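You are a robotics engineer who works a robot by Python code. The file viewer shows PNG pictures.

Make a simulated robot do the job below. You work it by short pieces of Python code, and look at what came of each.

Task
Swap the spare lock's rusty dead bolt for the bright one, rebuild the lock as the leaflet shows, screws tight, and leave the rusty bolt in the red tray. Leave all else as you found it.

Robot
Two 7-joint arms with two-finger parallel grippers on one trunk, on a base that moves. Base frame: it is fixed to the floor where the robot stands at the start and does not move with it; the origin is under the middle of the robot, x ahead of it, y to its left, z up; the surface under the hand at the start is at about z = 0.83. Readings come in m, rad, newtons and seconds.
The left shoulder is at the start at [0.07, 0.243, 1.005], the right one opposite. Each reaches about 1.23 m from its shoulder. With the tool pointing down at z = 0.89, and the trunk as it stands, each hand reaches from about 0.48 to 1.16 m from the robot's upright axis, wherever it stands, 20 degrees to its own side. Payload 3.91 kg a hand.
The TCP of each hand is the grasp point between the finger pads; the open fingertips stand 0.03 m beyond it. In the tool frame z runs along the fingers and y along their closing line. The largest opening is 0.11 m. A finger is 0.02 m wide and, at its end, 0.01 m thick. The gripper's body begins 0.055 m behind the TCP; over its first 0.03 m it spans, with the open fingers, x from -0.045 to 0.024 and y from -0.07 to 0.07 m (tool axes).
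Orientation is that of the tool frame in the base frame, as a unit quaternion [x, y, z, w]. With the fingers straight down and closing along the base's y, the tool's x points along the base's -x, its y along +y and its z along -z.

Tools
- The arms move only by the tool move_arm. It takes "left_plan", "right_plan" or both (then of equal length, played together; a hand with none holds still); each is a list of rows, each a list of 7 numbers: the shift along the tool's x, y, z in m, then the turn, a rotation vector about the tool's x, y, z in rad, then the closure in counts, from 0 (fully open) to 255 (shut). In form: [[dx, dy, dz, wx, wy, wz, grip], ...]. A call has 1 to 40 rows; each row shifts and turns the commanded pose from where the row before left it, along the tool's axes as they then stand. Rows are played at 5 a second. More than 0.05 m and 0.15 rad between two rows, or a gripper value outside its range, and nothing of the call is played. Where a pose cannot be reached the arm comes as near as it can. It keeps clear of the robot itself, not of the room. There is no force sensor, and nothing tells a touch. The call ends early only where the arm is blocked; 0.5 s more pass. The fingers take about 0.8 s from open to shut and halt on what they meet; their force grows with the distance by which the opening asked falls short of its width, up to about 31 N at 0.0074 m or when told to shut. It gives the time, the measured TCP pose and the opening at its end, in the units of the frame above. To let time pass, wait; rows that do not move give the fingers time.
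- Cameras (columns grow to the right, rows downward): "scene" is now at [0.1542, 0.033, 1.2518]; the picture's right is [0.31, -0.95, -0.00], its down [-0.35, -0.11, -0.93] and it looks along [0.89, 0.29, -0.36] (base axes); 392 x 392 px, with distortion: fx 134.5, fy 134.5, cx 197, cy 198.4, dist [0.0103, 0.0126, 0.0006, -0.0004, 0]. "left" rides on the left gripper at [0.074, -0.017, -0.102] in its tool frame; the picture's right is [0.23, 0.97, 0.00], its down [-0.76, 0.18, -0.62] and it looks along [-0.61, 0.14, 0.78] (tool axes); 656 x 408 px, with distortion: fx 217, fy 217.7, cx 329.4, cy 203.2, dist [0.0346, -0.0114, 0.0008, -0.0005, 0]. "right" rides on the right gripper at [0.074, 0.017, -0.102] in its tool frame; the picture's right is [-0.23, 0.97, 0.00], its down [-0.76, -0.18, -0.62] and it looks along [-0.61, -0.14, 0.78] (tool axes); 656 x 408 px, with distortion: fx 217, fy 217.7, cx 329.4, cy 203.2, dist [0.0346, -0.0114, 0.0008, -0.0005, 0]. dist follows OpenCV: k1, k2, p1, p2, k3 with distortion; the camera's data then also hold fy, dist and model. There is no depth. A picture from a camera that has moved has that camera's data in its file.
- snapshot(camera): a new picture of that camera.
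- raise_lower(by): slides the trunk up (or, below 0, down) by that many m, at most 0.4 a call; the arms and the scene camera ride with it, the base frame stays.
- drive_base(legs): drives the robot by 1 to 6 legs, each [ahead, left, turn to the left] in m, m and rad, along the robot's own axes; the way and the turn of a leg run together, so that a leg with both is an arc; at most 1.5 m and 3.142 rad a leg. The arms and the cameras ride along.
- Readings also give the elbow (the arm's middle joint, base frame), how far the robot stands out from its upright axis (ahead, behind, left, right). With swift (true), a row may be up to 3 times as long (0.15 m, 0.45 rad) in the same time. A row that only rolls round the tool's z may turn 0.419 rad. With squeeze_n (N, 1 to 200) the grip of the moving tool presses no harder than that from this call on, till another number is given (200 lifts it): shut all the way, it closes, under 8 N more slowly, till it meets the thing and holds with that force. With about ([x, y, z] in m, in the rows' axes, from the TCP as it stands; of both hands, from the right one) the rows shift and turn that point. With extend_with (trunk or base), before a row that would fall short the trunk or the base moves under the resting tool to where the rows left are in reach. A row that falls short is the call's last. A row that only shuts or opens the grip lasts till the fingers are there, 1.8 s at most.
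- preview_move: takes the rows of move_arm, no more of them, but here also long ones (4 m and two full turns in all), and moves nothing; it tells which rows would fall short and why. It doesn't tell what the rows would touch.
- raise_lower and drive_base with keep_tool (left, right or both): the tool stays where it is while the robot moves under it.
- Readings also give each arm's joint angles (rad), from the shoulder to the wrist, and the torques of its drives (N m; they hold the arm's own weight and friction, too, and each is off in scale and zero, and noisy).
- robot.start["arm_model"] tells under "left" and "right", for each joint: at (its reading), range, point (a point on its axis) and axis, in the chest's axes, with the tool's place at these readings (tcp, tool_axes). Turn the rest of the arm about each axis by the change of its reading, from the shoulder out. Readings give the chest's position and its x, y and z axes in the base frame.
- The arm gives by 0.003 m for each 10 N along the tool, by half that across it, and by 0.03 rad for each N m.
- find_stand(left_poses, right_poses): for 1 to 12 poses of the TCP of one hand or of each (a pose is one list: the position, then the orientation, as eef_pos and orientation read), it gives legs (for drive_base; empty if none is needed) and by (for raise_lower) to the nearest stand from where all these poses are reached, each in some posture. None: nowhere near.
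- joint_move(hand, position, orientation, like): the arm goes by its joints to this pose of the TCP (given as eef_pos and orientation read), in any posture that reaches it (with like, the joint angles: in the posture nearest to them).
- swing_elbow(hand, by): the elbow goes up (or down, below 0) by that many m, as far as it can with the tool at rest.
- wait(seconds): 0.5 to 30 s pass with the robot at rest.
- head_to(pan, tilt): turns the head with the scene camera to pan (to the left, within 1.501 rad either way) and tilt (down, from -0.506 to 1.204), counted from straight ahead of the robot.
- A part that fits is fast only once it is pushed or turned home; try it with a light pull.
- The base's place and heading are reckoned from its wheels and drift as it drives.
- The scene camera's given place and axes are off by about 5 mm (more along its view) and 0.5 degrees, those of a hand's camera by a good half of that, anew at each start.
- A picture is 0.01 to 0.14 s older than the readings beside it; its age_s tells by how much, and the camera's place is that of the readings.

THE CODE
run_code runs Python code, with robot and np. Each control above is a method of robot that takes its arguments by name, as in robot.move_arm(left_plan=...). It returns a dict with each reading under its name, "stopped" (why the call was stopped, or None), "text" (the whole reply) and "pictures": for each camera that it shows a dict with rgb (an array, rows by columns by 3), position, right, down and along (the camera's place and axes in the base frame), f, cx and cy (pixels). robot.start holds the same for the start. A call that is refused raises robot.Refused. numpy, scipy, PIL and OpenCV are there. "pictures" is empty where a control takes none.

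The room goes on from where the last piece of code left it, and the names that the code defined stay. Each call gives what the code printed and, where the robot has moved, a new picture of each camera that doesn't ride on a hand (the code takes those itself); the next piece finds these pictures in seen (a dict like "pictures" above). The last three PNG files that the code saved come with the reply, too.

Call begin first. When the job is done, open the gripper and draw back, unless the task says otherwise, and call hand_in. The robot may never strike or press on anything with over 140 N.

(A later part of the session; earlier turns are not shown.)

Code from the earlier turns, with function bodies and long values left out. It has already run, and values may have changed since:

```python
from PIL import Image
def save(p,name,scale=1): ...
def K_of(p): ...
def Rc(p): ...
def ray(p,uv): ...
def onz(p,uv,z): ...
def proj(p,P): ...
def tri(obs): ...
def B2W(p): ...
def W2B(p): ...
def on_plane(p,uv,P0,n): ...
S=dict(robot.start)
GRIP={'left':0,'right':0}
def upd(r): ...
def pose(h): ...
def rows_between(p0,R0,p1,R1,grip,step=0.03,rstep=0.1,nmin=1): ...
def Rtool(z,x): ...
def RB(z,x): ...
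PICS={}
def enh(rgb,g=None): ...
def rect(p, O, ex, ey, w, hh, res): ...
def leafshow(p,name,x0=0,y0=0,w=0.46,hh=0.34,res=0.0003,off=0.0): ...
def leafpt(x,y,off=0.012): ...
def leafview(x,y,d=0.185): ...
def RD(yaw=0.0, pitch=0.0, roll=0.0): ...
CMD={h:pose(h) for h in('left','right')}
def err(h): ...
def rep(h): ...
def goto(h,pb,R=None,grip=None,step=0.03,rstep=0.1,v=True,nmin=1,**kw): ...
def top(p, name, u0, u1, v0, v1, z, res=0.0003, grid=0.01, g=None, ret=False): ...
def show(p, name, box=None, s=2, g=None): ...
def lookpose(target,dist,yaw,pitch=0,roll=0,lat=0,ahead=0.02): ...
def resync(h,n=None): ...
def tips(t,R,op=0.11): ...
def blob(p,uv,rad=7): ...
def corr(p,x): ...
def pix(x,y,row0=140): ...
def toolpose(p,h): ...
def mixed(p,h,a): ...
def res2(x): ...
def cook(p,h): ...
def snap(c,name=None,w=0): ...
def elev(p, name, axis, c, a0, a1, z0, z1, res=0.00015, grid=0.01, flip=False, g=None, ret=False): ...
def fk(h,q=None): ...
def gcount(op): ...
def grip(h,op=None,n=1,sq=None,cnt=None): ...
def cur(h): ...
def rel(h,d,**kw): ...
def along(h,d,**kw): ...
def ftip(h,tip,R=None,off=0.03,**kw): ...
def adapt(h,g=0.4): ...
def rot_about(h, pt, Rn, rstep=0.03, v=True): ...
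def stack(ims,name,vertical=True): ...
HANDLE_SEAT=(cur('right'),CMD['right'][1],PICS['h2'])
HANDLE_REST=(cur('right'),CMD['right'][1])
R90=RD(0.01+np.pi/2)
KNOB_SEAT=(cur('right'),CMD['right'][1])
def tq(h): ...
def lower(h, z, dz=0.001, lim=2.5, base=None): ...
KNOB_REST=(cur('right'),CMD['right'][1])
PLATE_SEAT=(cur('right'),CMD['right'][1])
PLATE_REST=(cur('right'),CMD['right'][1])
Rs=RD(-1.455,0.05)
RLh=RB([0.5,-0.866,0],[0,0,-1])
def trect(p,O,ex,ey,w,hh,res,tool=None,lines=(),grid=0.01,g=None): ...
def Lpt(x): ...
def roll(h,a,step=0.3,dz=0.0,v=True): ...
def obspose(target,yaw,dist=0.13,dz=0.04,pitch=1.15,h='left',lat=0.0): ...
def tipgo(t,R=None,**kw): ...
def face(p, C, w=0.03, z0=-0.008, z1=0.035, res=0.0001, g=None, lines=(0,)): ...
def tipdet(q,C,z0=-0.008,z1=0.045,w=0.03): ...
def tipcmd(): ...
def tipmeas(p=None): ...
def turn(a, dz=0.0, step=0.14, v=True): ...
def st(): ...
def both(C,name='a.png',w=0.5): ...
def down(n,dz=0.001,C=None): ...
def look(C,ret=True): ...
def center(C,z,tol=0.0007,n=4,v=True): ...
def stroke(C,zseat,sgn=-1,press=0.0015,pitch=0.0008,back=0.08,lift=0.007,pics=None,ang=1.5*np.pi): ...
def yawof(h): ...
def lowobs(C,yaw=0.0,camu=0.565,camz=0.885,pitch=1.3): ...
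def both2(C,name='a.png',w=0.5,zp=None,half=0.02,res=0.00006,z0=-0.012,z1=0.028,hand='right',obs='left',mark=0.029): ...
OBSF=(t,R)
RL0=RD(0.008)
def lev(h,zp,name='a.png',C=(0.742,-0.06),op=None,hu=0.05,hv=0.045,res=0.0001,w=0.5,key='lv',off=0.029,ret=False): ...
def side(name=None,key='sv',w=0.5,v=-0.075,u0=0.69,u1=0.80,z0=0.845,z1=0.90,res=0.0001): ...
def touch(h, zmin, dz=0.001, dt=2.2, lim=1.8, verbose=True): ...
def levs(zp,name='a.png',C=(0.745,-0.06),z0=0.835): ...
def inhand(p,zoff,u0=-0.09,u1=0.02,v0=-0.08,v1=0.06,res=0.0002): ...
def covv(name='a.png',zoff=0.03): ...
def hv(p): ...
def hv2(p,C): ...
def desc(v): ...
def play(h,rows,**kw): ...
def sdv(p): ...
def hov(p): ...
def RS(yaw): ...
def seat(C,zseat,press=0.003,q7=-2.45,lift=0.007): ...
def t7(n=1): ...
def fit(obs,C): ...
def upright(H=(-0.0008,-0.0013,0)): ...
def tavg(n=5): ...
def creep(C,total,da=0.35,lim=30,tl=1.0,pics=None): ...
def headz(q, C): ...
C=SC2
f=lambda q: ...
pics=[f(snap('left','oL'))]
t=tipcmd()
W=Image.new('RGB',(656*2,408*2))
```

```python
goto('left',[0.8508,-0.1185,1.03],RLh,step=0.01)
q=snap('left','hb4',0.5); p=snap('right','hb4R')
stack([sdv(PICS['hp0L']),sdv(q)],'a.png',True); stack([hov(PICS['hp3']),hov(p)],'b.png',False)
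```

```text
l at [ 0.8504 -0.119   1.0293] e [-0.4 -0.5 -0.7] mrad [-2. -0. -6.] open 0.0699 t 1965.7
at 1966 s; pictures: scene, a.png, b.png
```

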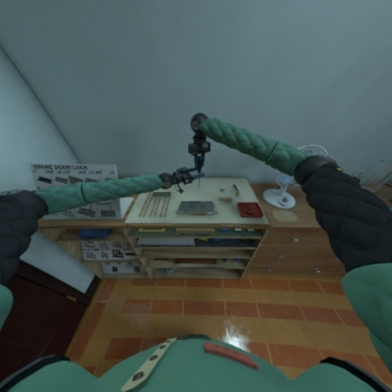

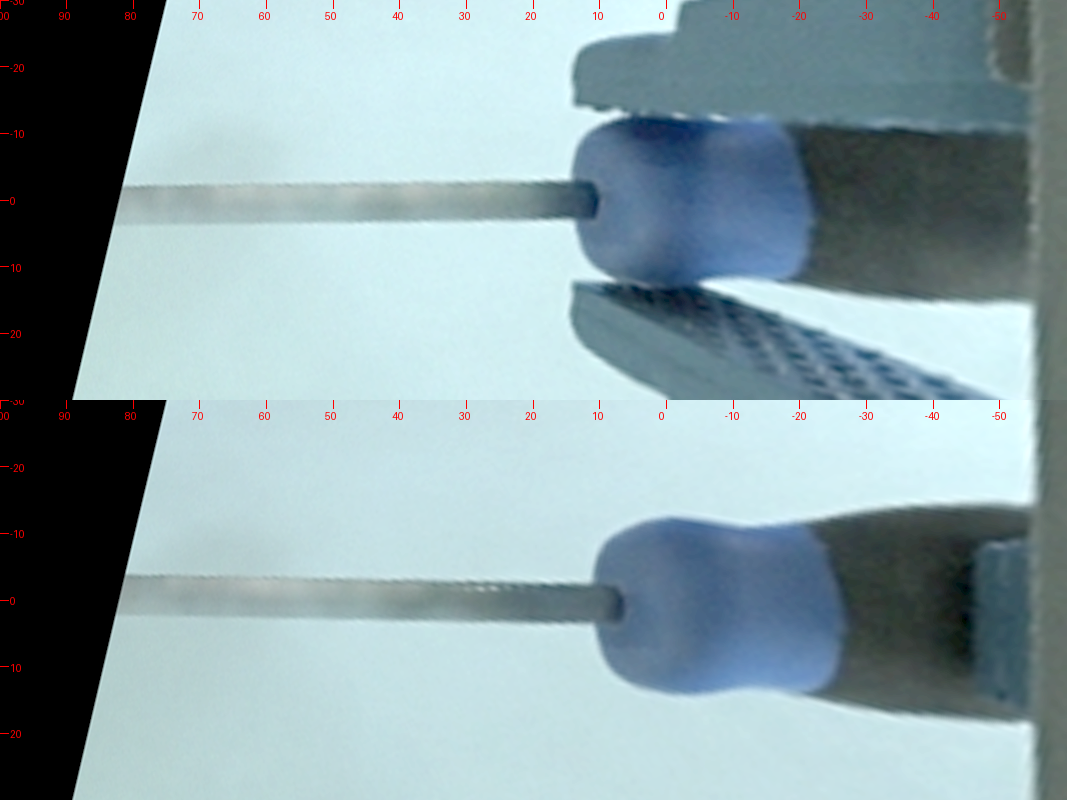

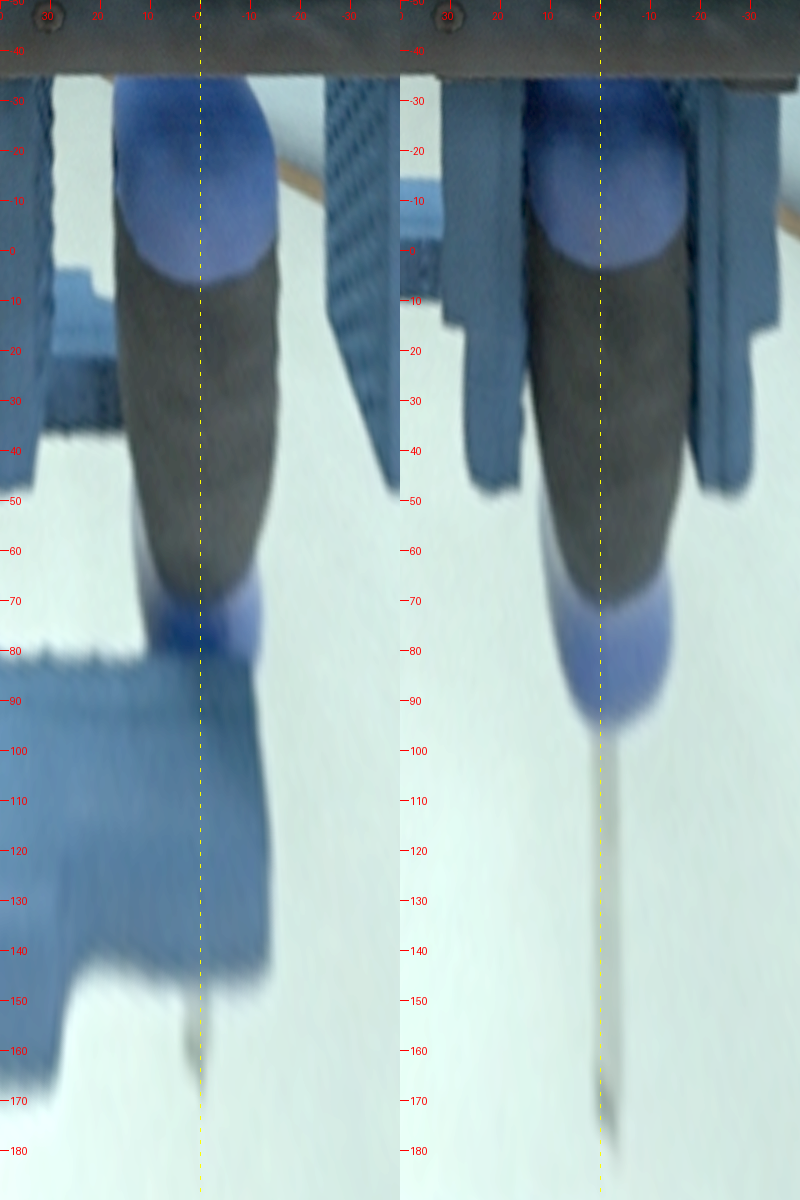

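```python
play('left',[[-0.0025,0.0006,-0.0012,0,0,-0.025,GRIP['left']]]); rep('left')
q=snap('left','hb4',0.5); a=sdv(q)
grip('left',cnt=255,sq=200); q=snap('left','hb5',0.5); b=sdv(q); print(S['left_opening'])
assert 0.024<S['left_opening']<0.029
grip('right',0.06); rel('right',[0,0,0.085],step=0.012)
q=snap('left','hb6',0.5); stack([sdv(PICS['hp0L']),a,sdv(q)],'a.png',True)
```

```text
l at [ 0.8496 -0.1175  1.0306] e [-1.2 -0.3 -1.9] mrad [-1. -4. -5.] open 0.0699 t 1966.7
l at [ 0.8492 -0.1168  1.0301] e [-1.5  0.3 -2.4] mrad [-1.  2. -3.] open 0.0266 t 1968.1
0.0266
r at [ 0.859  -0.1351  1.0897] e [-0.8  2.9  0.2] mrad [0. 0. 0.] open 0.06 t 1969.4
r at [ 0.8609 -0.1354  1.1754] e [1.1 2.6 0.9] mrad [0. 0. 0.] open 0.06 t 1971.6
at 1972 s; pictures: scene, a.png
```

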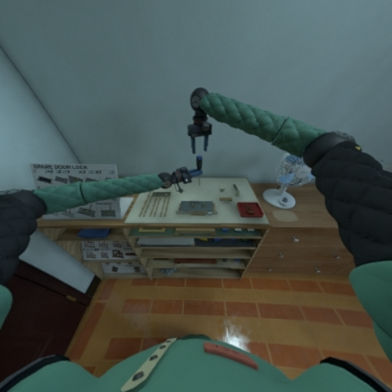

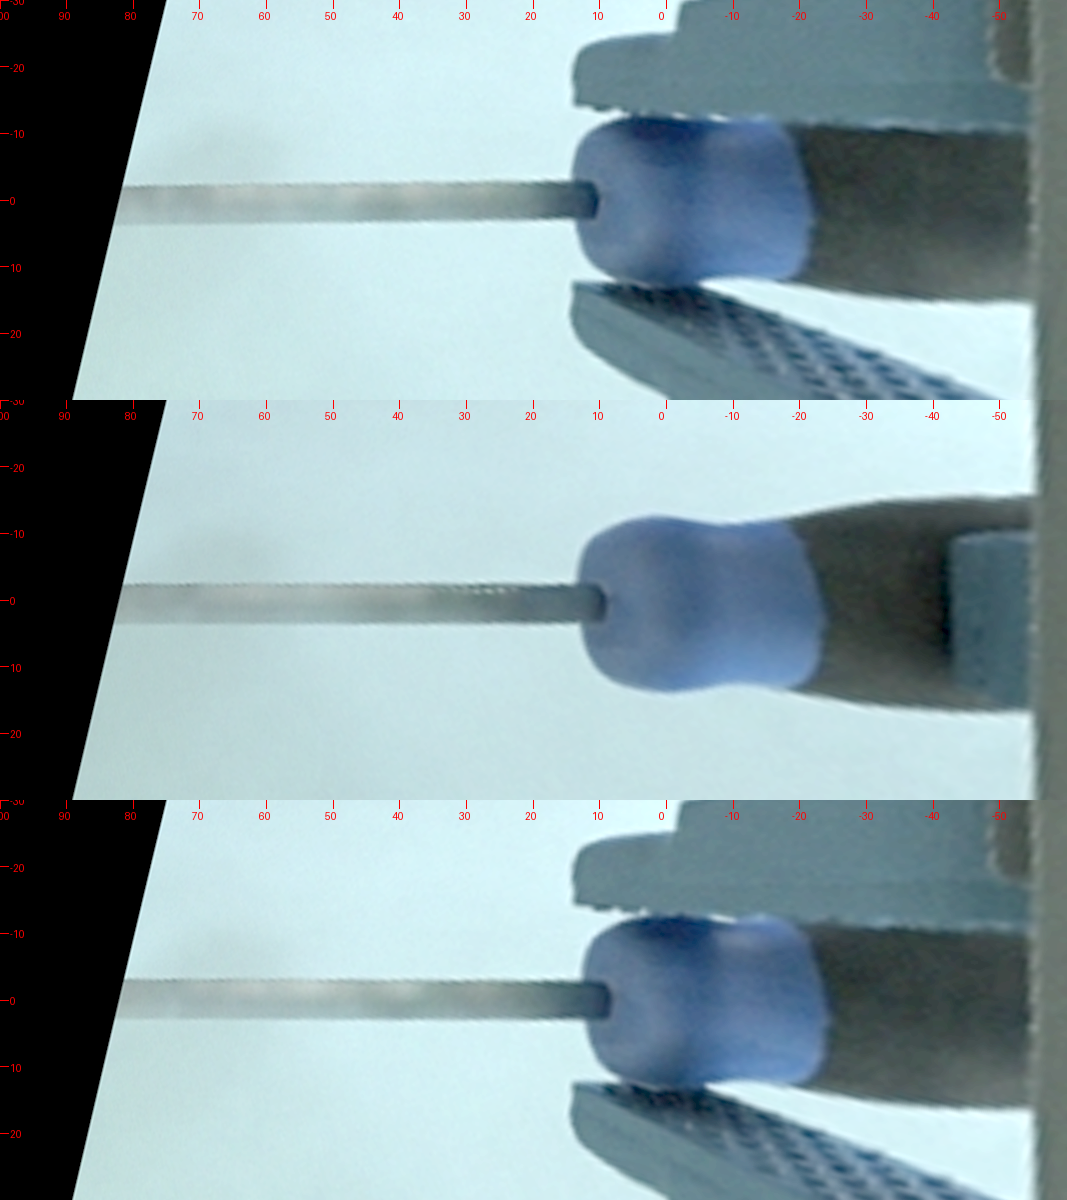

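```python
goto('right',[0.85,-0.32,1.175]); goto('right',[0.85,-0.33,1.10])
goto('left',[0.9412,0.022,1.045],Rs,rstep=0.08); print(fk('left')[3:6].round(3),S['left_joint angles'])
if fk('left')[3][2]<1.26: upd(robot.swing_elbow(hand='left',by=1.29-fk('left')[3][2])); print(fk('left')[3:6].round(3)); rep('left')
goto('left',[0.9905,0.1025,0.93],Rs,step=0.02); adapt('left'); print(fk('left')[3:6].round(3)); goto('left',[0.9903,0.1025,0.884],Rs,step=0.008); adapt('left'); print(fk('left')[3:6].round(3))
q=snap('left','hb7',0.5); show(q,'a.png')
```

```text
r at [ 0.8485 -0.3189  1.1778] e [-1.5  1.1  2.8] mrad [ 0. -2.  4.] open 0.06 t 1974.6
r at [ 0.8513 -0.3293  1.1005] e [1.3 0.7 0.5] mrad [ 0. -2.  4.] open 0.06 t 1975.7
l at [0.9403 0.0222 1.0439] e [-0.9  0.2 -1.1] mrad [1. 5. 3.] open 0.0266 t 1980.9
[[0.532 0.253 1.448]
 [0.676 0.192 1.399]
 [0.93  0.027 1.245]] [2.112, 0.311, -2.485, 1.33, -0.771, 1.068, 2.248]
l at [0.9877 0.1009 0.9302] e [-2.8 -1.6  0.2] mrad [3. 3. 3.] open 0.0266 t 1983.6
[[0.56  0.325 1.303]
 [0.709 0.274 1.258]
 [0.978 0.11  1.132]]
l at [0.9907 0.1029 0.8841] e [0.4 0.4 0.1] mrad [3. 3. 3.] open 0.0266 t 1985.4
[[0.568 0.317 1.275]
 [0.716 0.269 1.223]
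 [0.982 0.11  1.085]]
at 1986 s; pictures: scene, a.png
```

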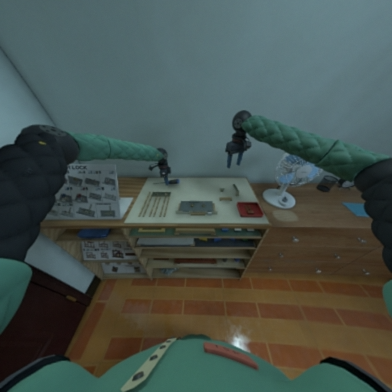

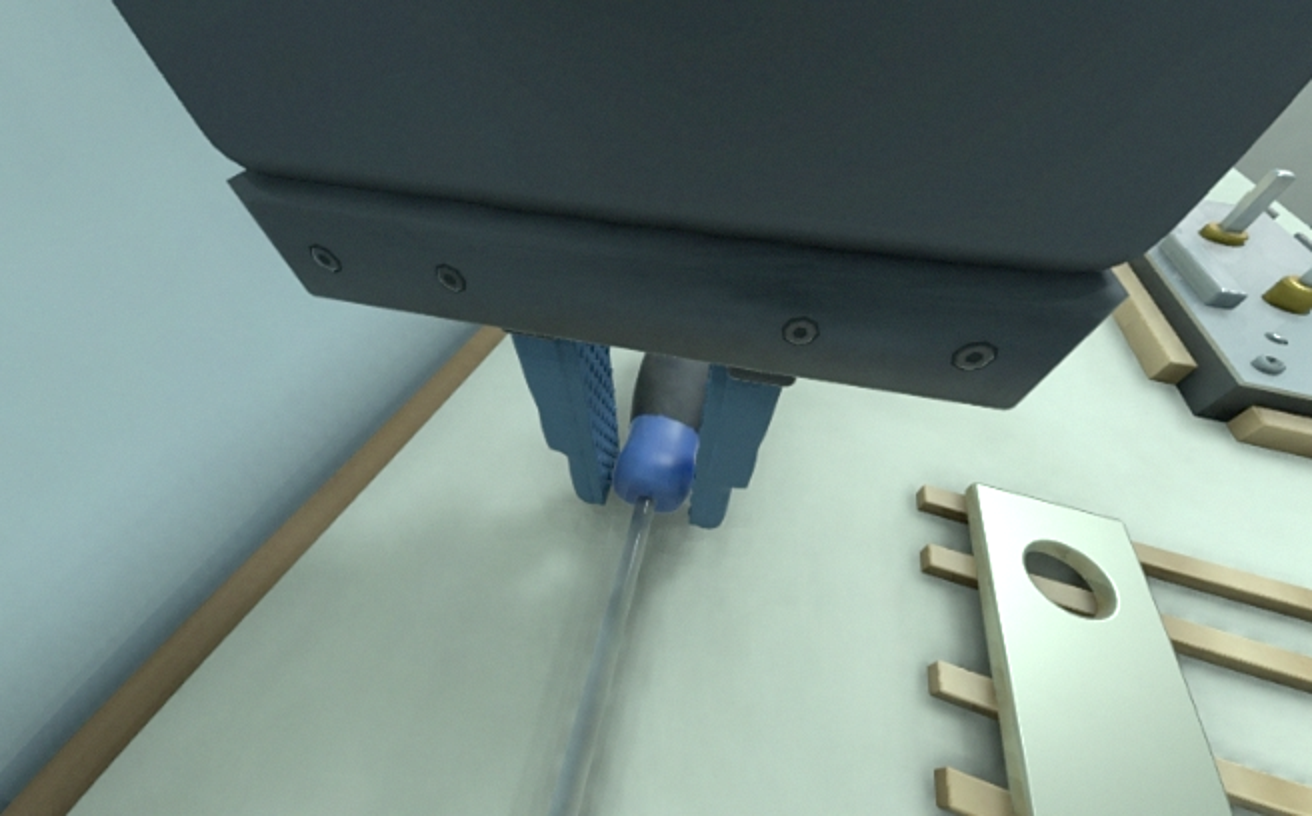

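```python
rel('left',[0,0,-0.006],step=0.003); zt=touch('left',0.868,dz=0.001,dt=1.8); print(zt)
q=snap('left','hb8',0.5); show(q,'a.png')
```

```text
l at [0.9905 0.1023 0.877 ] e [ 0.1 -0.3 -1. ] mrad [-0.  1.  2.] open 0.0266 t 1986.8
  cmd 0.8770 meas 0.8751  dT -0.1 -0.0 de -0.9
  cmd 0.8760 meas 0.8738  dT 1.2 -0.1 de -1.2
  cmd 0.8750 meas 0.8729  dT -0.0 -0.4 de -0.6
  cmd 0.8740 meas 0.8729  dT -0.7 -0.2 de 0.6
  cmd 0.8730 meas 0.8734  dT 2.3 0.7 de 2.2
  cmd 0.8720 meas 0.8733  dT 3.9 1.5 de 3.0
0.8733139583333334
at 1990 s; pictures: scene, a.png
```

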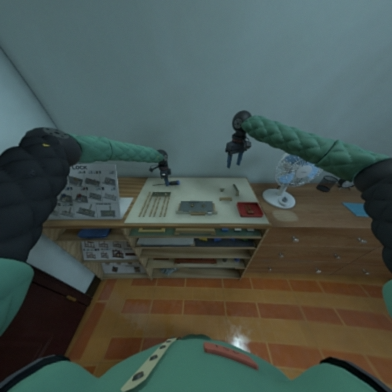

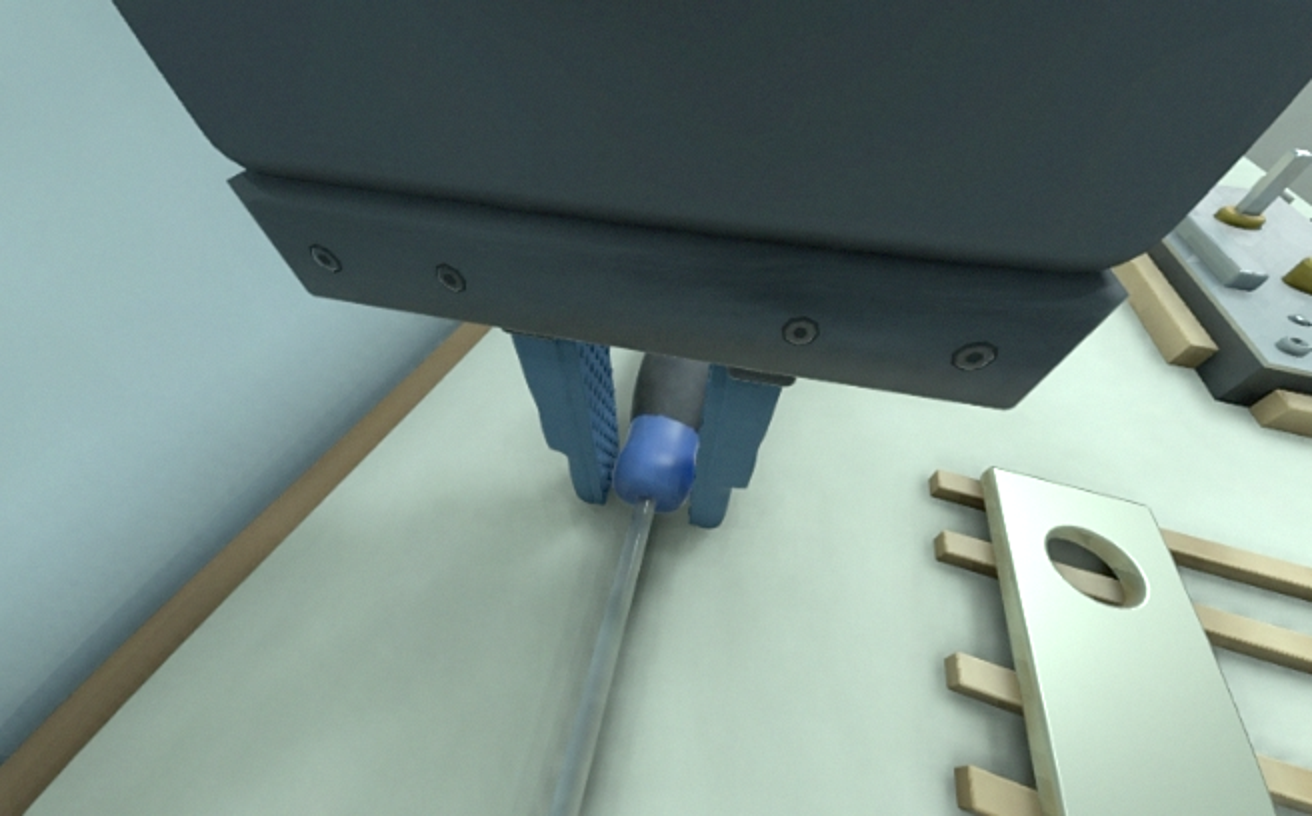

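```python
rel('left',[0,0,0.001],v=False); grip('left',0.045); rel('left',[0,0,0.076],step=0.012)
p=snap('left','sd7',0.5)
b=top(p,None,0.95,1.03,0.02,0.24,0.853,0.0002,0.01,g=0.6,ret=True); c=top(PICS['sd2'],None,0.95,1.03,0.02,0.24,0.853,0.0002,0.01,g=0.6,ret=True); stack([c,b],'a.png',True)
print(S['left_joint angles'],{k:v for k,v in S.items() if 'allow' in k})
for k in ('p0','p1','p2','plate_rest','k0','k1','k1L','k2','knob_rest','h0','h0L','h1L','h2L','h2','h3','h4L','handle_rest'):
    p=PICS[k]; print(k,p['hand'],W2B(p['tool'][0]),W2B(p['tool'][1].apply([0,0,1])),W2B(p['tool'][1].apply([1,0,0])),p['open'])
print(desc(PLATE_REST),desc(PLATE_SEAT),desc(KNOB_REST),desc(KNOB_SEAT),desc(HANDLE_REST),desc(HANDLE_SEAT),sep='\n')
```

```text
l at [0.9903 0.1024 0.8722] e [-0.1 -0.3 -0.8] mrad [2. 5. 0.] open 0.0446 t 1991.7
l at [0.9893 0.1038 0.9485] e [-1.1  1.2 -0.5] mrad [2. 5. 0.] open 0.0446 t 1993.6
[1.817, 0.463, -2.185, 1.159, -1.107, 1.185, 2.22] {"left joints allow a turn about the tool's z of": [5.236, -0.873], "right joints allow a turn about the tool's z of": [2.618, -3.316]}
p0 right [ 0.743  -0.1512  0.9155] [ 0.0007  0.0018 -1.    ] [ 0.008  -1.     -0.0018] 0.054
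p1 right [ 0.7439 -0.15    0.8911] [-0.0004 -0.0008 -1.    ] [ 0.0081 -1.      0.0008] 0.0437
p2 right [ 0.7438 -0.1504  0.9092] [-0.0008  0.0015 -1.    ] [ 0.0079 -1.     -0.0015] 0.0437
plate_rest right [0.8649 0.1012 0.9748] [-0.0043 -0.0045 -1.    ] [ 0.0085 -1.      0.0045] 0.0596
k0 right [ 0.7434 -0.0947  0.9405] [-0.0004  0.0038 -1.    ] [ 0.0095 -0.9999 -0.0038] 0.0352
k1 right [ 0.7422 -0.0944  0.9176] [-0.003   0.0016 -1.    ] [ 0.0104 -0.9999 -0.0016] 0.007
k1L left [ 0.5991 -0.0968  0.9491] [ 0.9143 -0.0041 -0.4049] [-0.4049  0.0019 -0.9143] 0.1099
k2 right [ 0.7424 -0.0967  0.9363] [-0.0032  0.0036 -1.    ] [ 0.0111 -0.9999 -0.0036] 0.007
knob_rest right [ 0.9199 -0.2996  0.9619] [-0.0027 -0.0009 -1.    ] [ 0.0031 -1.      0.0009] 0.0348
h0 right [ 0.778  -0.1616  0.9453] [-0.1292 -0.0053 -0.9916] [-0.9894 -0.0658  0.1293] 0.0502
h0L left [ 0.6036 -0.1014  0.9417] [ 0.9102  0.0009 -0.4141] [-0.4141 -0.0063 -0.9102] 0.1099
h1L left [ 0.6036 -0.1013  0.9417] [ 0.9102  0.001  -0.4141] [-0.4141 -0.0063 -0.9102] 0.1099
h2L left [ 0.6036 -0.1013  0.9417] [ 0.9102  0.001  -0.4141] [-0.4141 -0.0063 -0.9102] 0.1099
h2 right [ 0.771  -0.1617  0.9226] [-0.0055  0.     -1.    ] [-1.     -0.0059  0.0055] 0.0175
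h3 right [ 0.7714 -0.1623  0.9469] [ 0.0003 -0.0002 -1.    ] [-1.     -0.0077 -0.0003] 0.0175
h4L left [ 0.6037 -0.1014  0.9417] [ 0.9102  0.0011 -0.4141] [-0.4141 -0.0062 -0.9102] 0.1099
handle_rest right [ 0.9264 -0.4027  0.9753] [-0.224   0.0552 -0.973 ] [-0.9745  0.      0.2243] 0.0443
[array([0.865, 0.1  , 0.876]), ('z', array([-0.,  0., -1.]), 'x', array([ 0.0093, -1.    , -0.    ]))]
[array([ 0.7425, -0.1515,  0.8918]), ('z', array([-0.,  0., -1.]), 'x', array([ 0.01, -1.  , -0.  ]))]
[array([ 0.92 , -0.3  ,  0.881]), ('z', array([ 0.0012, -0.0031, -1.    ]), 'x', array([ 0.0022, -1.    ,  0.0031]))]
[array([ 0.7428, -0.0968,  0.9155]), ('z', array([ 0.,  0., -1.]), 'x', array([ 0.01, -1.  , -0.  ]))]
[array([ 0.905 , -0.4   ,  0.8845]), ('z', array([-0.2306,  0.05  , -0.9718]), 'x', array([-0.973 ,  0.    ,  0.2309]))]
[array([ 0.7709, -0.1621,  0.9215]), ('z', array([ 0.,  0., -1.]), 'x', array([-1.  , -0.01, -0.  ])), ('pic', 'right', array([ 0.771 , -0.1617,  0.9226]))]
at 1994 s; pictures: scene, a.png
```

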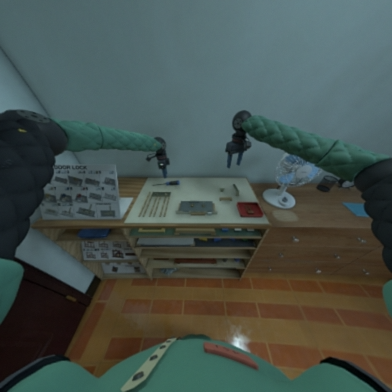

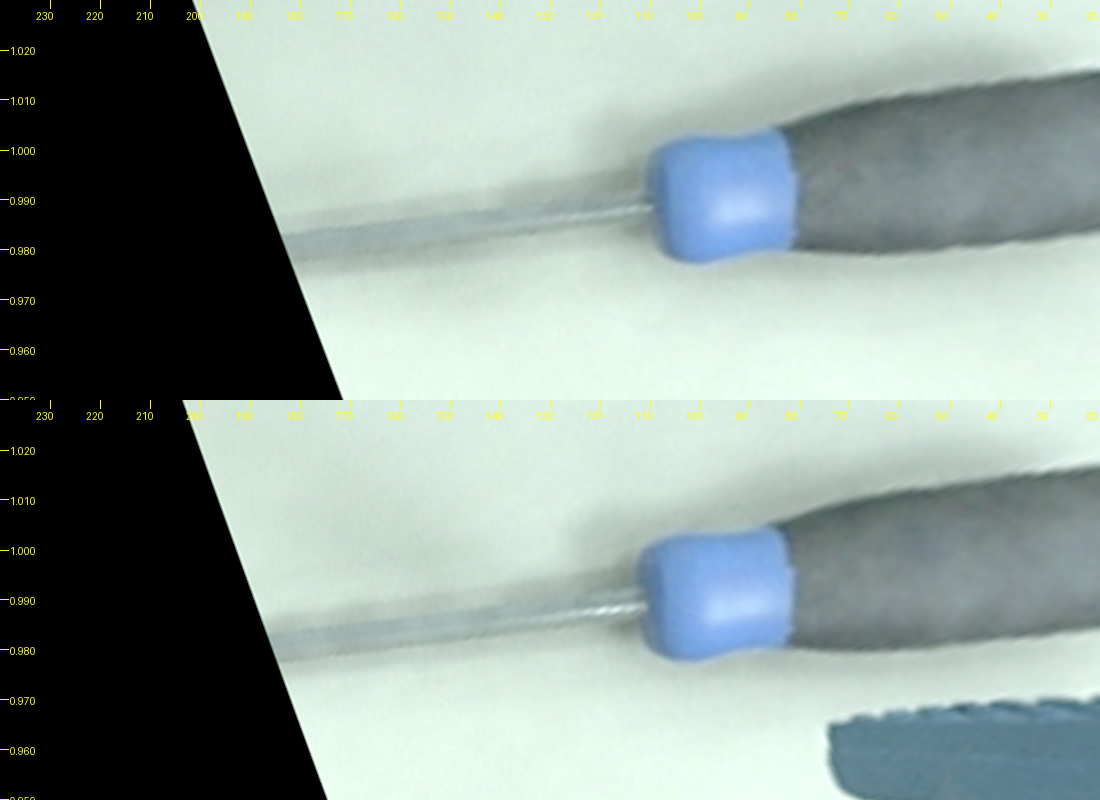

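```python
goto('right',[0.85,-0.40,1.12])
goto('left',[0.93,0.06,1.10],Rs); goto('left',[0.80,0.0,1.22],Rs); print(fk('left')[3:6].round(3),S['left_joint angles'])
r=upd(robot.joint_move(hand='left',position=list(map(float,B2W([0.76,-0.03,1.20]))),orientation=list(map(float,RL0.as_quat())),like=[1.9,0.55,-1.7,1.7,1.5,-1.8,1.0]))
CMD['left']=(B2W([0.76,-0.03,1.20]),RL0); rep('left'); print(r['stopped'],fk('left')[3:6].round(3),S['left_joint angles'])
```

```text
r at [ 0.8488 -0.4003  1.1191] e [-1.2 -0.3 -0.9] mrad [0. 0. 4.] open 0.06 t 1995.7
l at [0.9333 0.0603 1.0992] e [ 3.3  0.3 -0.8] mrad [3. 3. 2.] open 0.0446 t 1997.9
l at [0.7995 0.0018 1.2201] e [-0.5  1.8  0.1] mrad [3. 3. 2.] open 0.0446 t 1999.9
[[0.451 0.372 1.486]
 [0.576 0.267 1.478]
 [0.786 0.006 1.42 ]] [2.238, 0.565, -2.108, 1.665, -1.009, 1.358, 2.58]
l at [ 0.7613 -0.0291  1.2006] e [1.3 0.9 0.6] mrad [ 3. -5. -3.] open 0.0446 t 2006.3
None [[ 0.514  0.399  1.31 ]
 [ 0.611  0.272  1.344]
 [ 0.749 -0.034  1.399]] [1.794, 0.632, -1.497, 1.761, 1.777, -1.731, 1.154]
at 2006 s; pictures: scene
```

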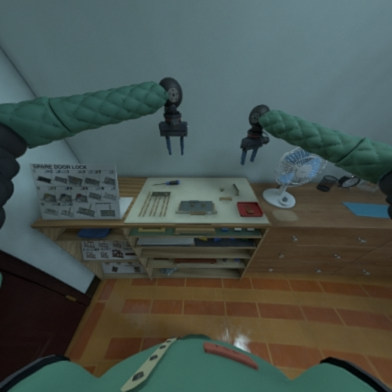

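```python
goto('left',[0.7645,-0.1099,1.05],RL0,grip=gcount(0.11)); goto('left',[0.7645,-0.1099,0.962],RL0); adapt('left'); print(fk('left')[3:6].round(3),S['left_joint angles'])
p=snap('left','closed1',0.5)
a=top(PICS['open1'],None,0.68,0.80,-0.24,-0.01,0.862,0.0002,0.01,g=0.6,ret=True); b=top(p,None,0.68,0.80,-0.24,-0.01,0.862,0.0002,0.01,g=0.6,ret=True); stack([a,b],'a.png',True)
goto('left',[0.66,-0.12,1.0],RL0,grip=0); goto('left',[0.625,-0.1246,0.97],OBSF[1]); goto('left',[0.635,-0.1246,0.936],OBSF[1]); adapt('left'); print(fk('left')[3:6].round(3),S['left_joint angles'])
```

```text
l at [ 0.7634 -0.1112  1.0487] e [-1.1 -1.3 -1.3] mrad [ 4. -1.  1.] open 0.11 t 2008.0
l at [ 0.7608 -0.1101  0.9619] e [-3.7 -0.2 -0.1] mrad [ 2. -0.  1.] open 0.11 t 2009.0
[[ 0.557  0.345  1.199]
 [ 0.643  0.206  1.187]
 [ 0.752 -0.114  1.162]] [1.557, 0.517, -1.635, 1.765, 1.532, -1.501, 1.253]
l at [ 0.6586 -0.1205  1.0007] e [-1.4 -0.5  0.7] mrad [ 2. -2.  1.] open 0.11 t 2010.8
l at [ 0.626  -0.1245  0.9714] e [1.  0.1 1.4] mrad [-1. -2. -6.] open 0.11 t 2013.9
l at [ 0.6327 -0.124   0.9362] e [-2.3  0.6  0.2] mrad [ 1. -0.  1.] open 0.11 t 2014.8
[[ 0.557  0.334  1.166]
 [ 0.544  0.182  1.103]
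 [ 0.445 -0.125  1.   ]] [1.485, 0.485, -2.019, 2.295, 0.002, -1.758, 1.962]
at 2015 s; pictures: scene, a.png
```

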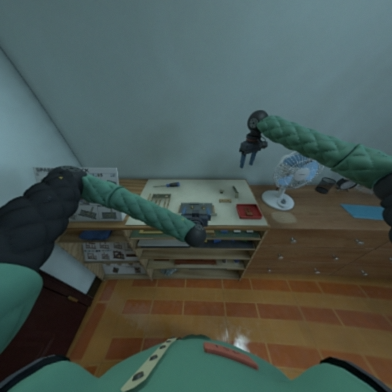

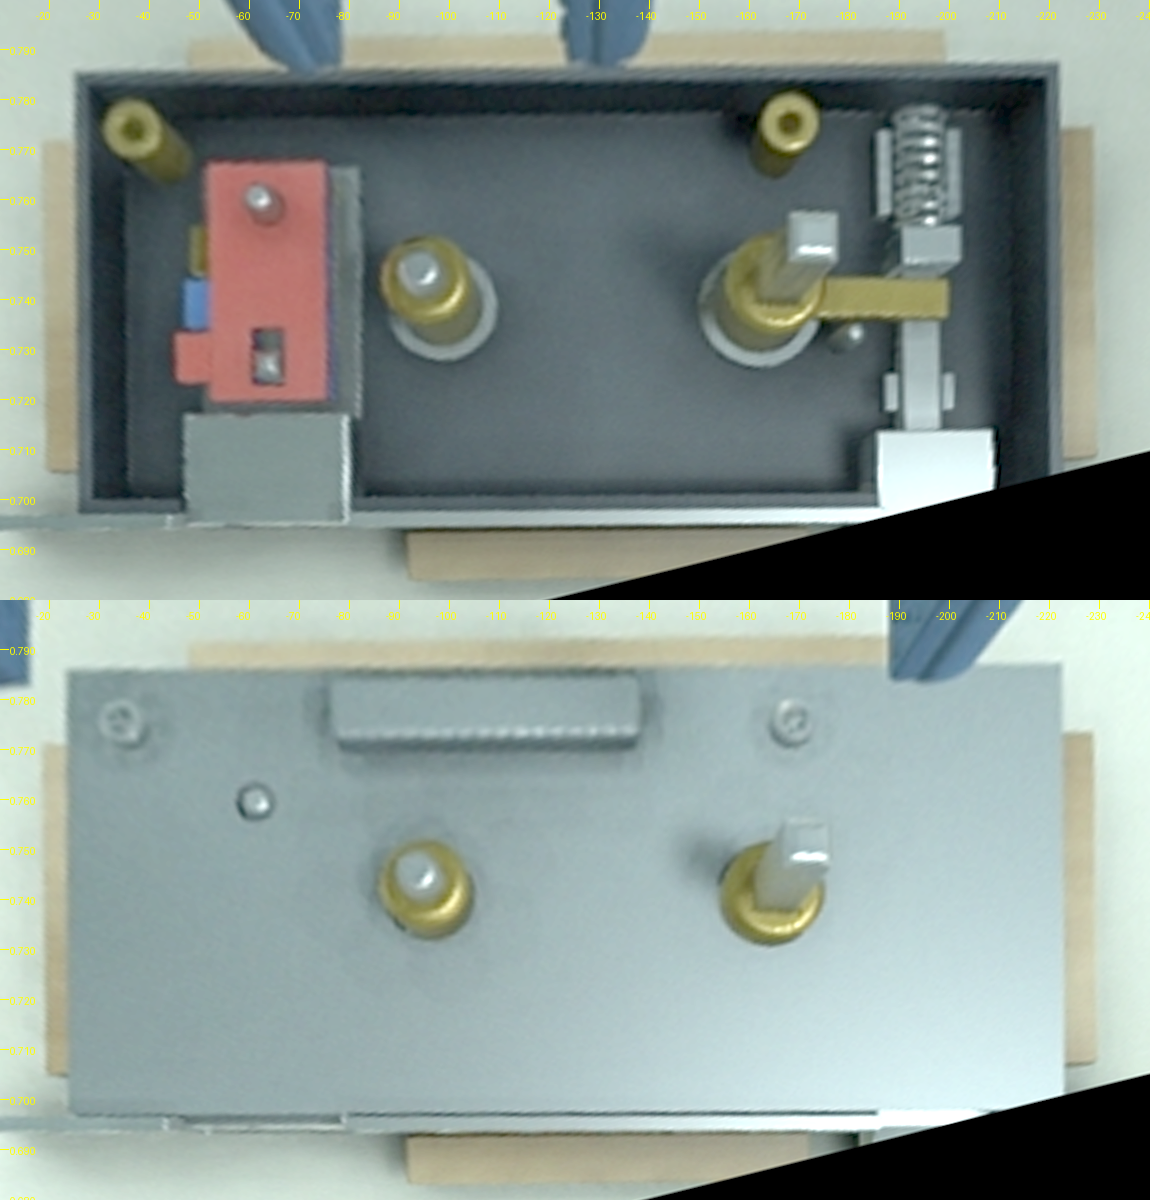

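```python
goto('right',[0.86,-0.25,1.03],R90,grip=gcount(0.057)); goto('right',[0.865,0.1005,1.0],R90); goto('right',[0.865,0.1005,0.975],R90); adapt('right'); print(fk('right')[3:6].round(3),S['right_joint angles'])
p=snap('right','pr1',0.5)
a=top(PICS['plate_rest'],None,0.83,0.90,0.04,0.20,0.8525,0.00016,0.01,g=0.6,ret=True); b=top(p,None,0.83,0.90,0.04,0.20,0.8525,0.00016,0.01,g=0.6,ret=True); stack([a,b],'a.png',True)
stack([top(PICS['p0'],None,0.70,0.80,-0.21,-0.05,0.8675,0.00016,0.01,g=0.6,ret=True),top(PICS['p1'],None,0.70,0.80,-0.21,-0.05,0.8675,0.00016,0.01,g=0.6,ret=True)],'b.png',True)
```

```text
r at [ 0.8592 -0.249   1.0311] e [-0.8  1.   1.1] mrad [4. 1. 4.] open 0.0571 t 2017.4
r at [0.8605 0.1006 0.999 ] e [-4.5  0.1 -1. ] mrad [ 1. -4.  1.] open 0.0571 t 2020.9
r at [0.8624 0.1    0.9753] e [-2.6 -0.5  0.3] mrad [ 1. -4.  1.] open 0.0571 t 2022.1
[[ 0.611 -0.339  1.146]
 [ 0.711 -0.21   1.151]
 [ 0.853  0.098  1.175]] [1.445, 0.014, -1.436, 1.161, 1.391, -1.634, -0.445]
at 2023 s; pictures: scene, a.png, b.png
```

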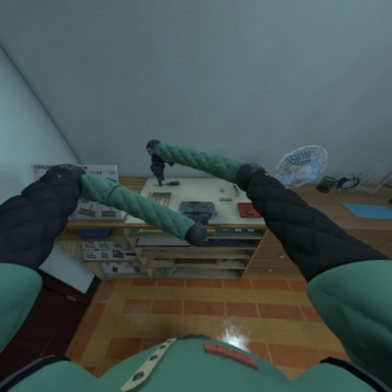

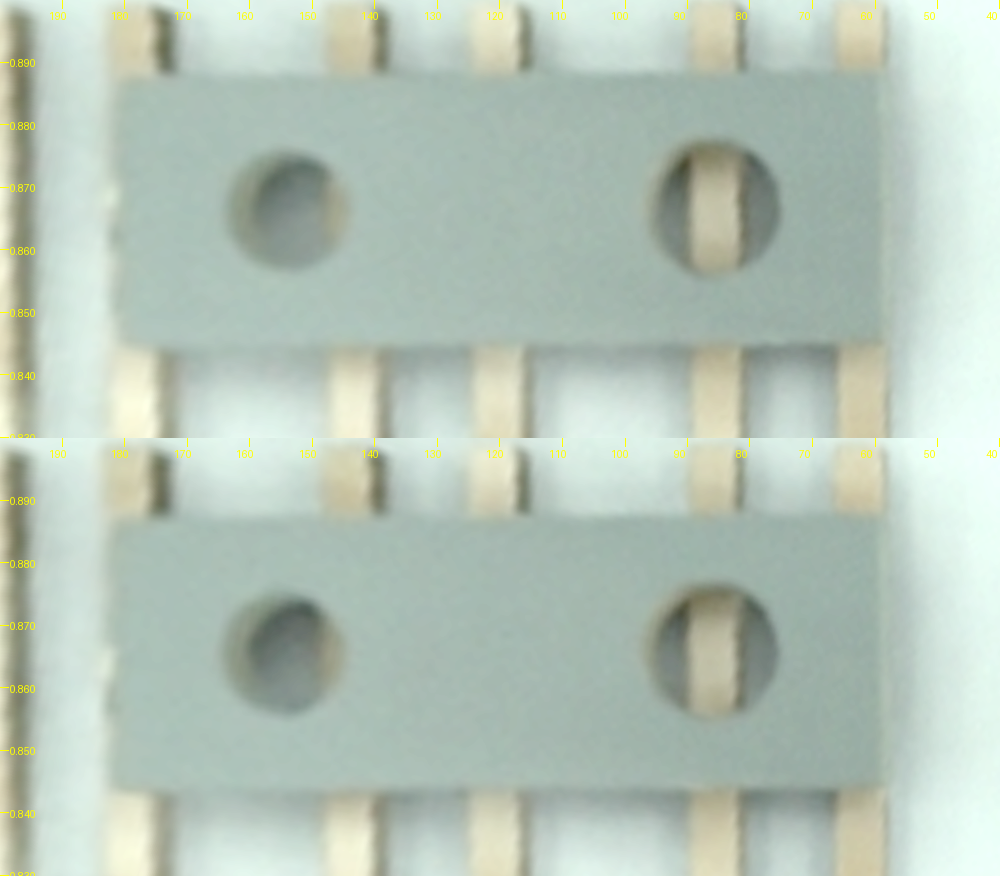

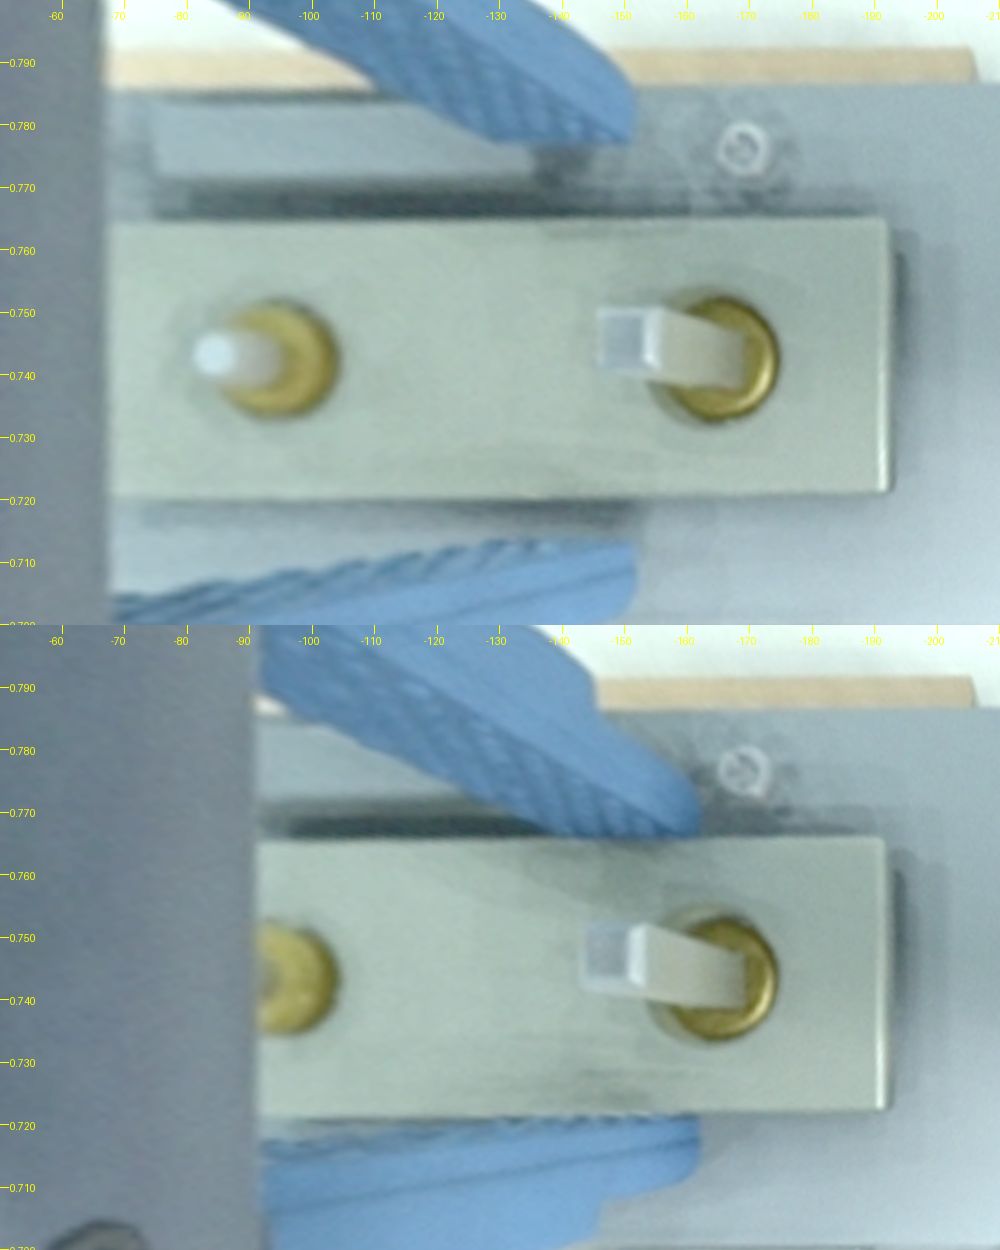

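```python
goto('right',[0.8657,0.1005,0.90],R90,step=0.015); adapt('right'); goto('right',[0.8657,0.1005,0.885],R90,step=0.005); adapt('right'); goto('right',[0.8657,0.1005,0.8775],R90,step=0.003)
lev('right',0.8525,'a.png',C=(0.865,0.10),hu=0.045,hv=0.055,res=0.00012)
```

```text
r at [0.8672 0.101  0.9002] e [1.5 0.5 0.2] mrad [ 1. -2.  1.] open 0.0571 t 2024.3
r at [0.8653 0.1012 0.885 ] e [-0.4  0.7  0. ] mrad [ 1. -4.  1.] open 0.0571 t 2025.5
r at [0.8649 0.102  0.8771] e [-0.8  1.5 -0.4] mrad [ 1. -4.  1.] open 0.0571 t 2026.3
fingertip centre [0.865  0.1018 0.8485] yaw 1.5839013805145457
at 2027 s; pictures: scene, a.png
```

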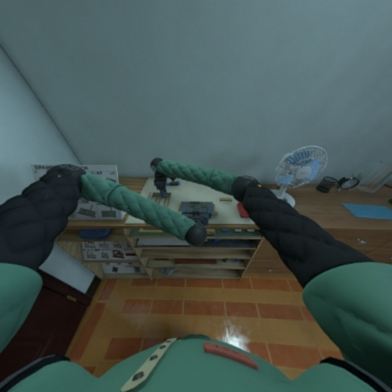

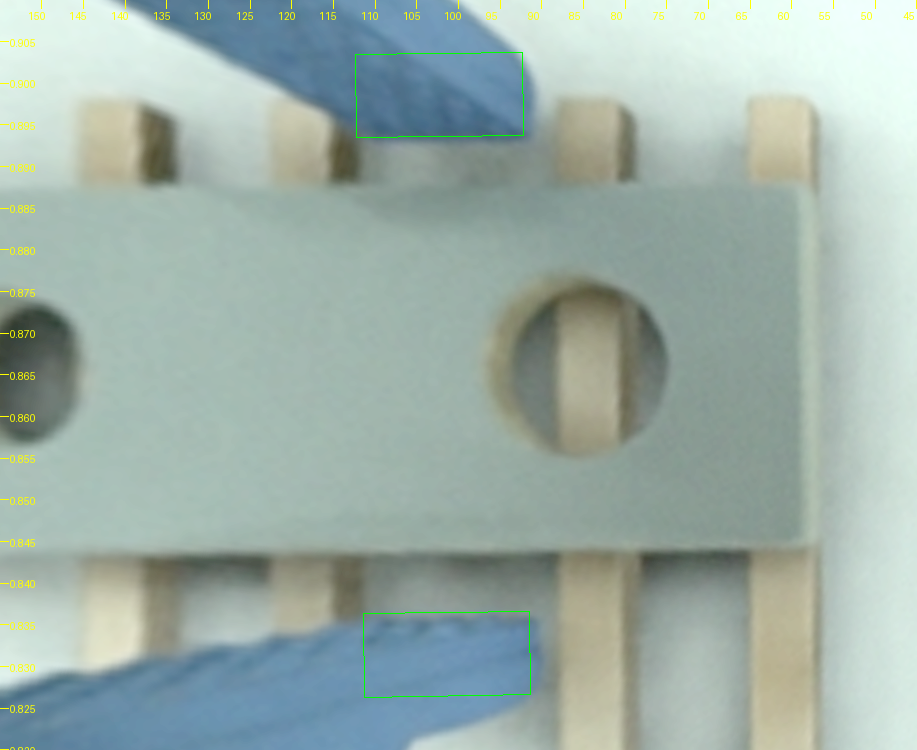

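```python
rel('right',[0.0005,-0.0018,-0.0004]); grip('right',cnt=255,sq=200); rel('right',[0,0,0.006],step=0.002); rel('right',[0,0,0.06],step=0.012); adapt('right')
p=snap('right','pr2',0.5); print(W2B(p['tool'][0]))
stack([inhand(PICS['p2'],0.024,u0=-0.04,u1=0.04,v0=-0.055,v1=0.06,res=0.00013),inhand(p,0.024,u0=-0.04,u1=0.04,v0=-0.055,v1=0.06,res=0.00013)],'a.png',True)
```

```text
r at [0.8649 0.1015 0.8781] e [-1.3  2.8  1. ] mrad [ 1. -4.  1.] open 0.0571 t 2027.3
r at [0.8654 0.1015 0.8785] e [-0.8  2.8  1.4] mrad [0. 3. 4.] open 0.0438 t 2028.3
r at [0.8665 0.1008 0.8834] e [0.3 2.1 0.3] mrad [-2.  3.  4.] open 0.0438 t 2029.3
r at [0.8671 0.1022 0.9431] e [ 0.9  3.5 -0. ] mrad [-2.  3.  4.] open 0.0438 t 2030.8
[0.8671 0.1019 0.9438]
at 2031 s; pictures: scene, a.png
```

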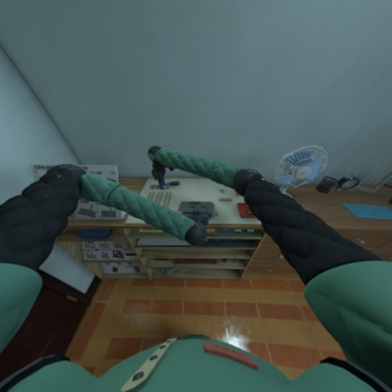

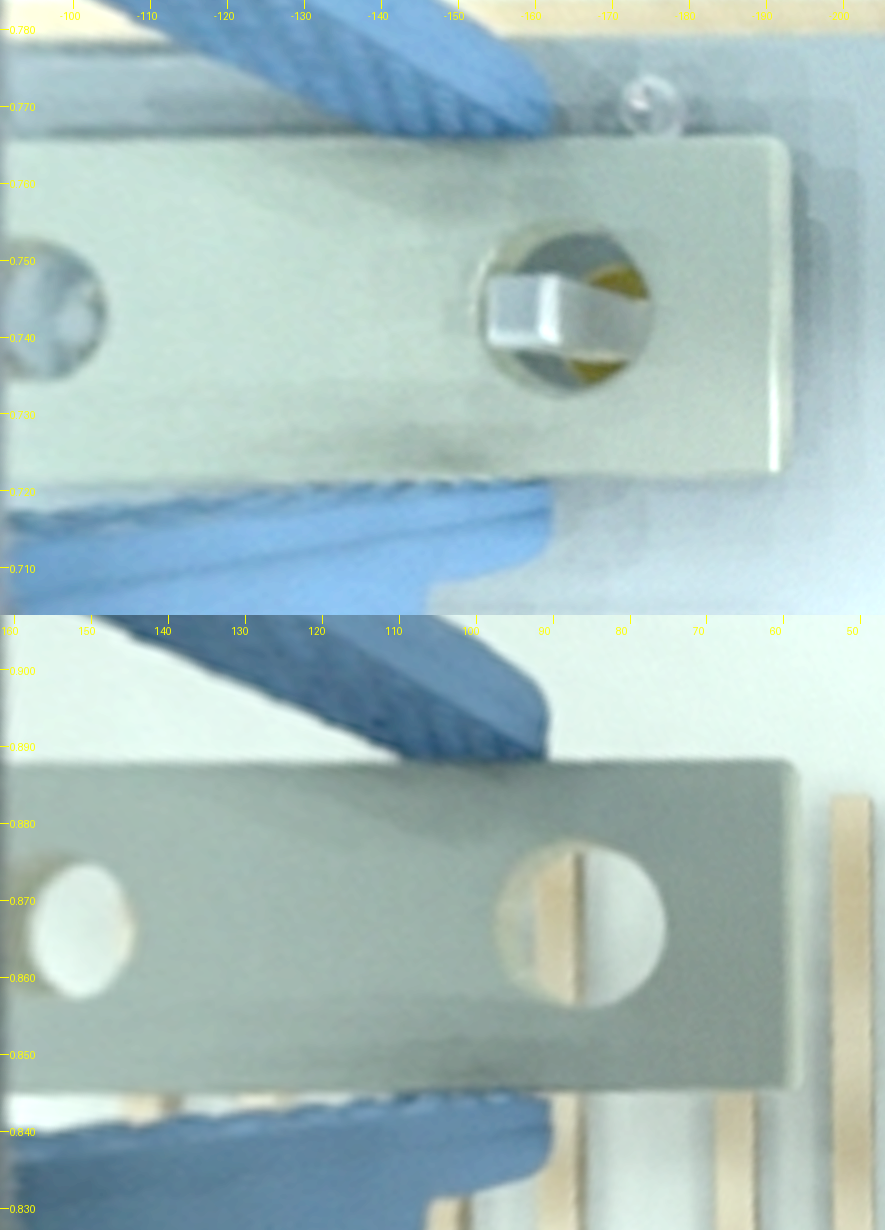

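```python
goto('right',[0.80,0.0,0.955],R90,step=0.02); goto('right',[0.7428,-0.1492,0.955],R90,step=0.02); adapt('right'); goto('right',[0.7428,-0.1492,0.932],R90,step=0.006); adapt('right')
def plv(name='a.png',zoff=0.0258):
    p=snap('right','pr3',0.5); q=snap('left','pr3L'); t=W2B(p['tool'][0]); print('tool',t,'yaw',yawof('right'))
    a=top(p,None,0.71,0.79,-0.20,-0.06,t[2]-zoff,0.00014,0.01,g=0.6,ret=True); b=elev(q,None,'u',0.742,-0.20,-0.06,0.85,0.92,0.00014,0.01,g=0.6,ret=True); stack([a,b],name,True)
plv()
```

```text
r at [ 0.7971 -0.0004  0.9558] e [-2.9 -0.4  0.8] mrad [-2.  3.  4.] open 0.0438 t 2033.1
r at [ 0.7417 -0.1491  0.955 ] e [-1.1  0.1  0. ] mrad [0. 3. 4.] open 0.0438 t 2035.9
r at [ 0.7418 -0.1491  0.9325] e [-1.   0.1  0.5] mrad [0. 3. 4.] open 0.0438 t 2037.0
tool [ 0.7409 -0.1497  0.9332] yaw 1.5823117357273486
at 2038 s; pictures: scene, a.png
```

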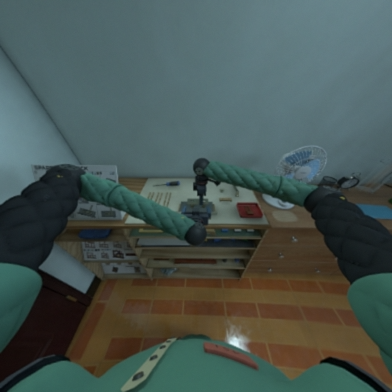

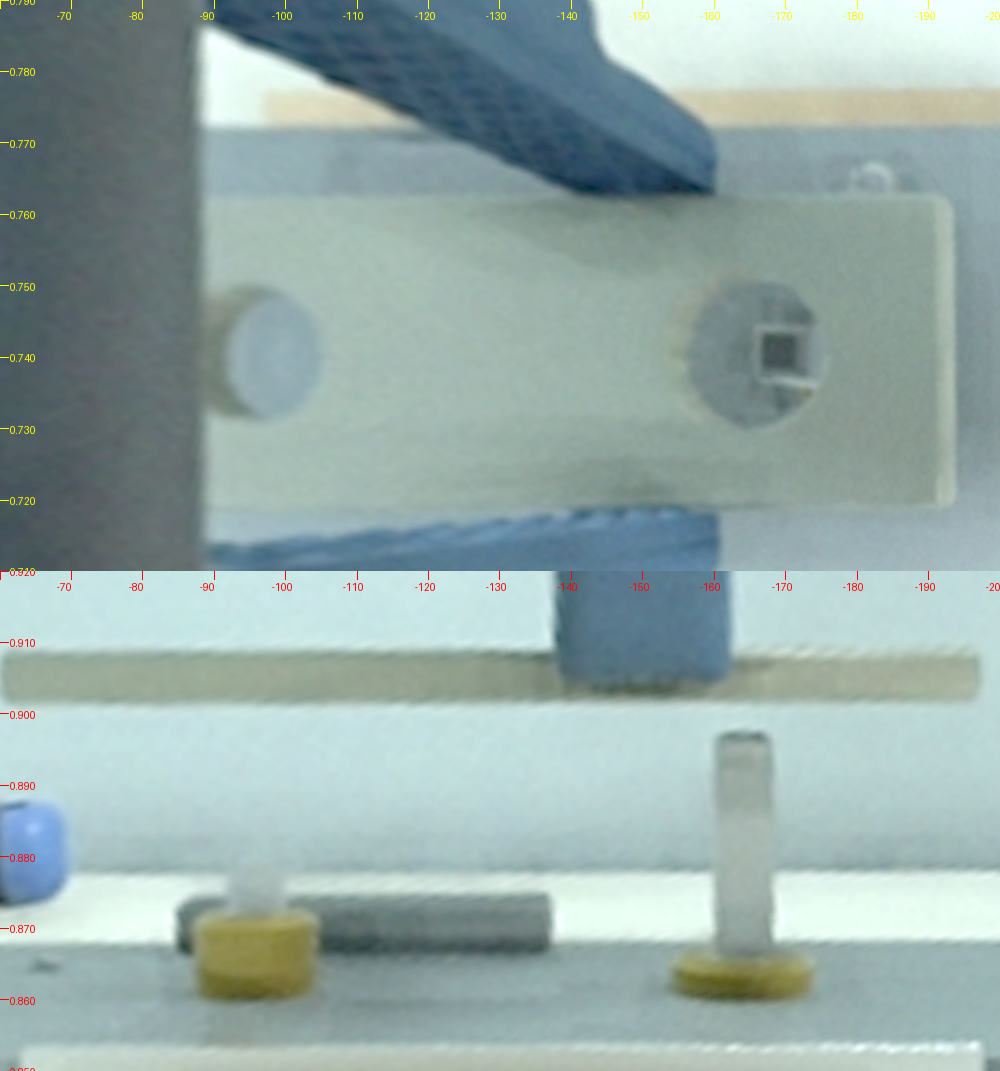

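```python
rel('right',[0.0008,0,-0.026],step=0.004); plv()
```

```text
r at [ 0.7427 -0.1488  0.9058] e [-0.5  0.4 -0.4] mrad [0. 2. 2.] open 0.0438 t 2039.3
tool [ 0.7422 -0.1492  0.9062] yaw 1.5823117357273486
at 2040 s; pictures: scene, a.png
```

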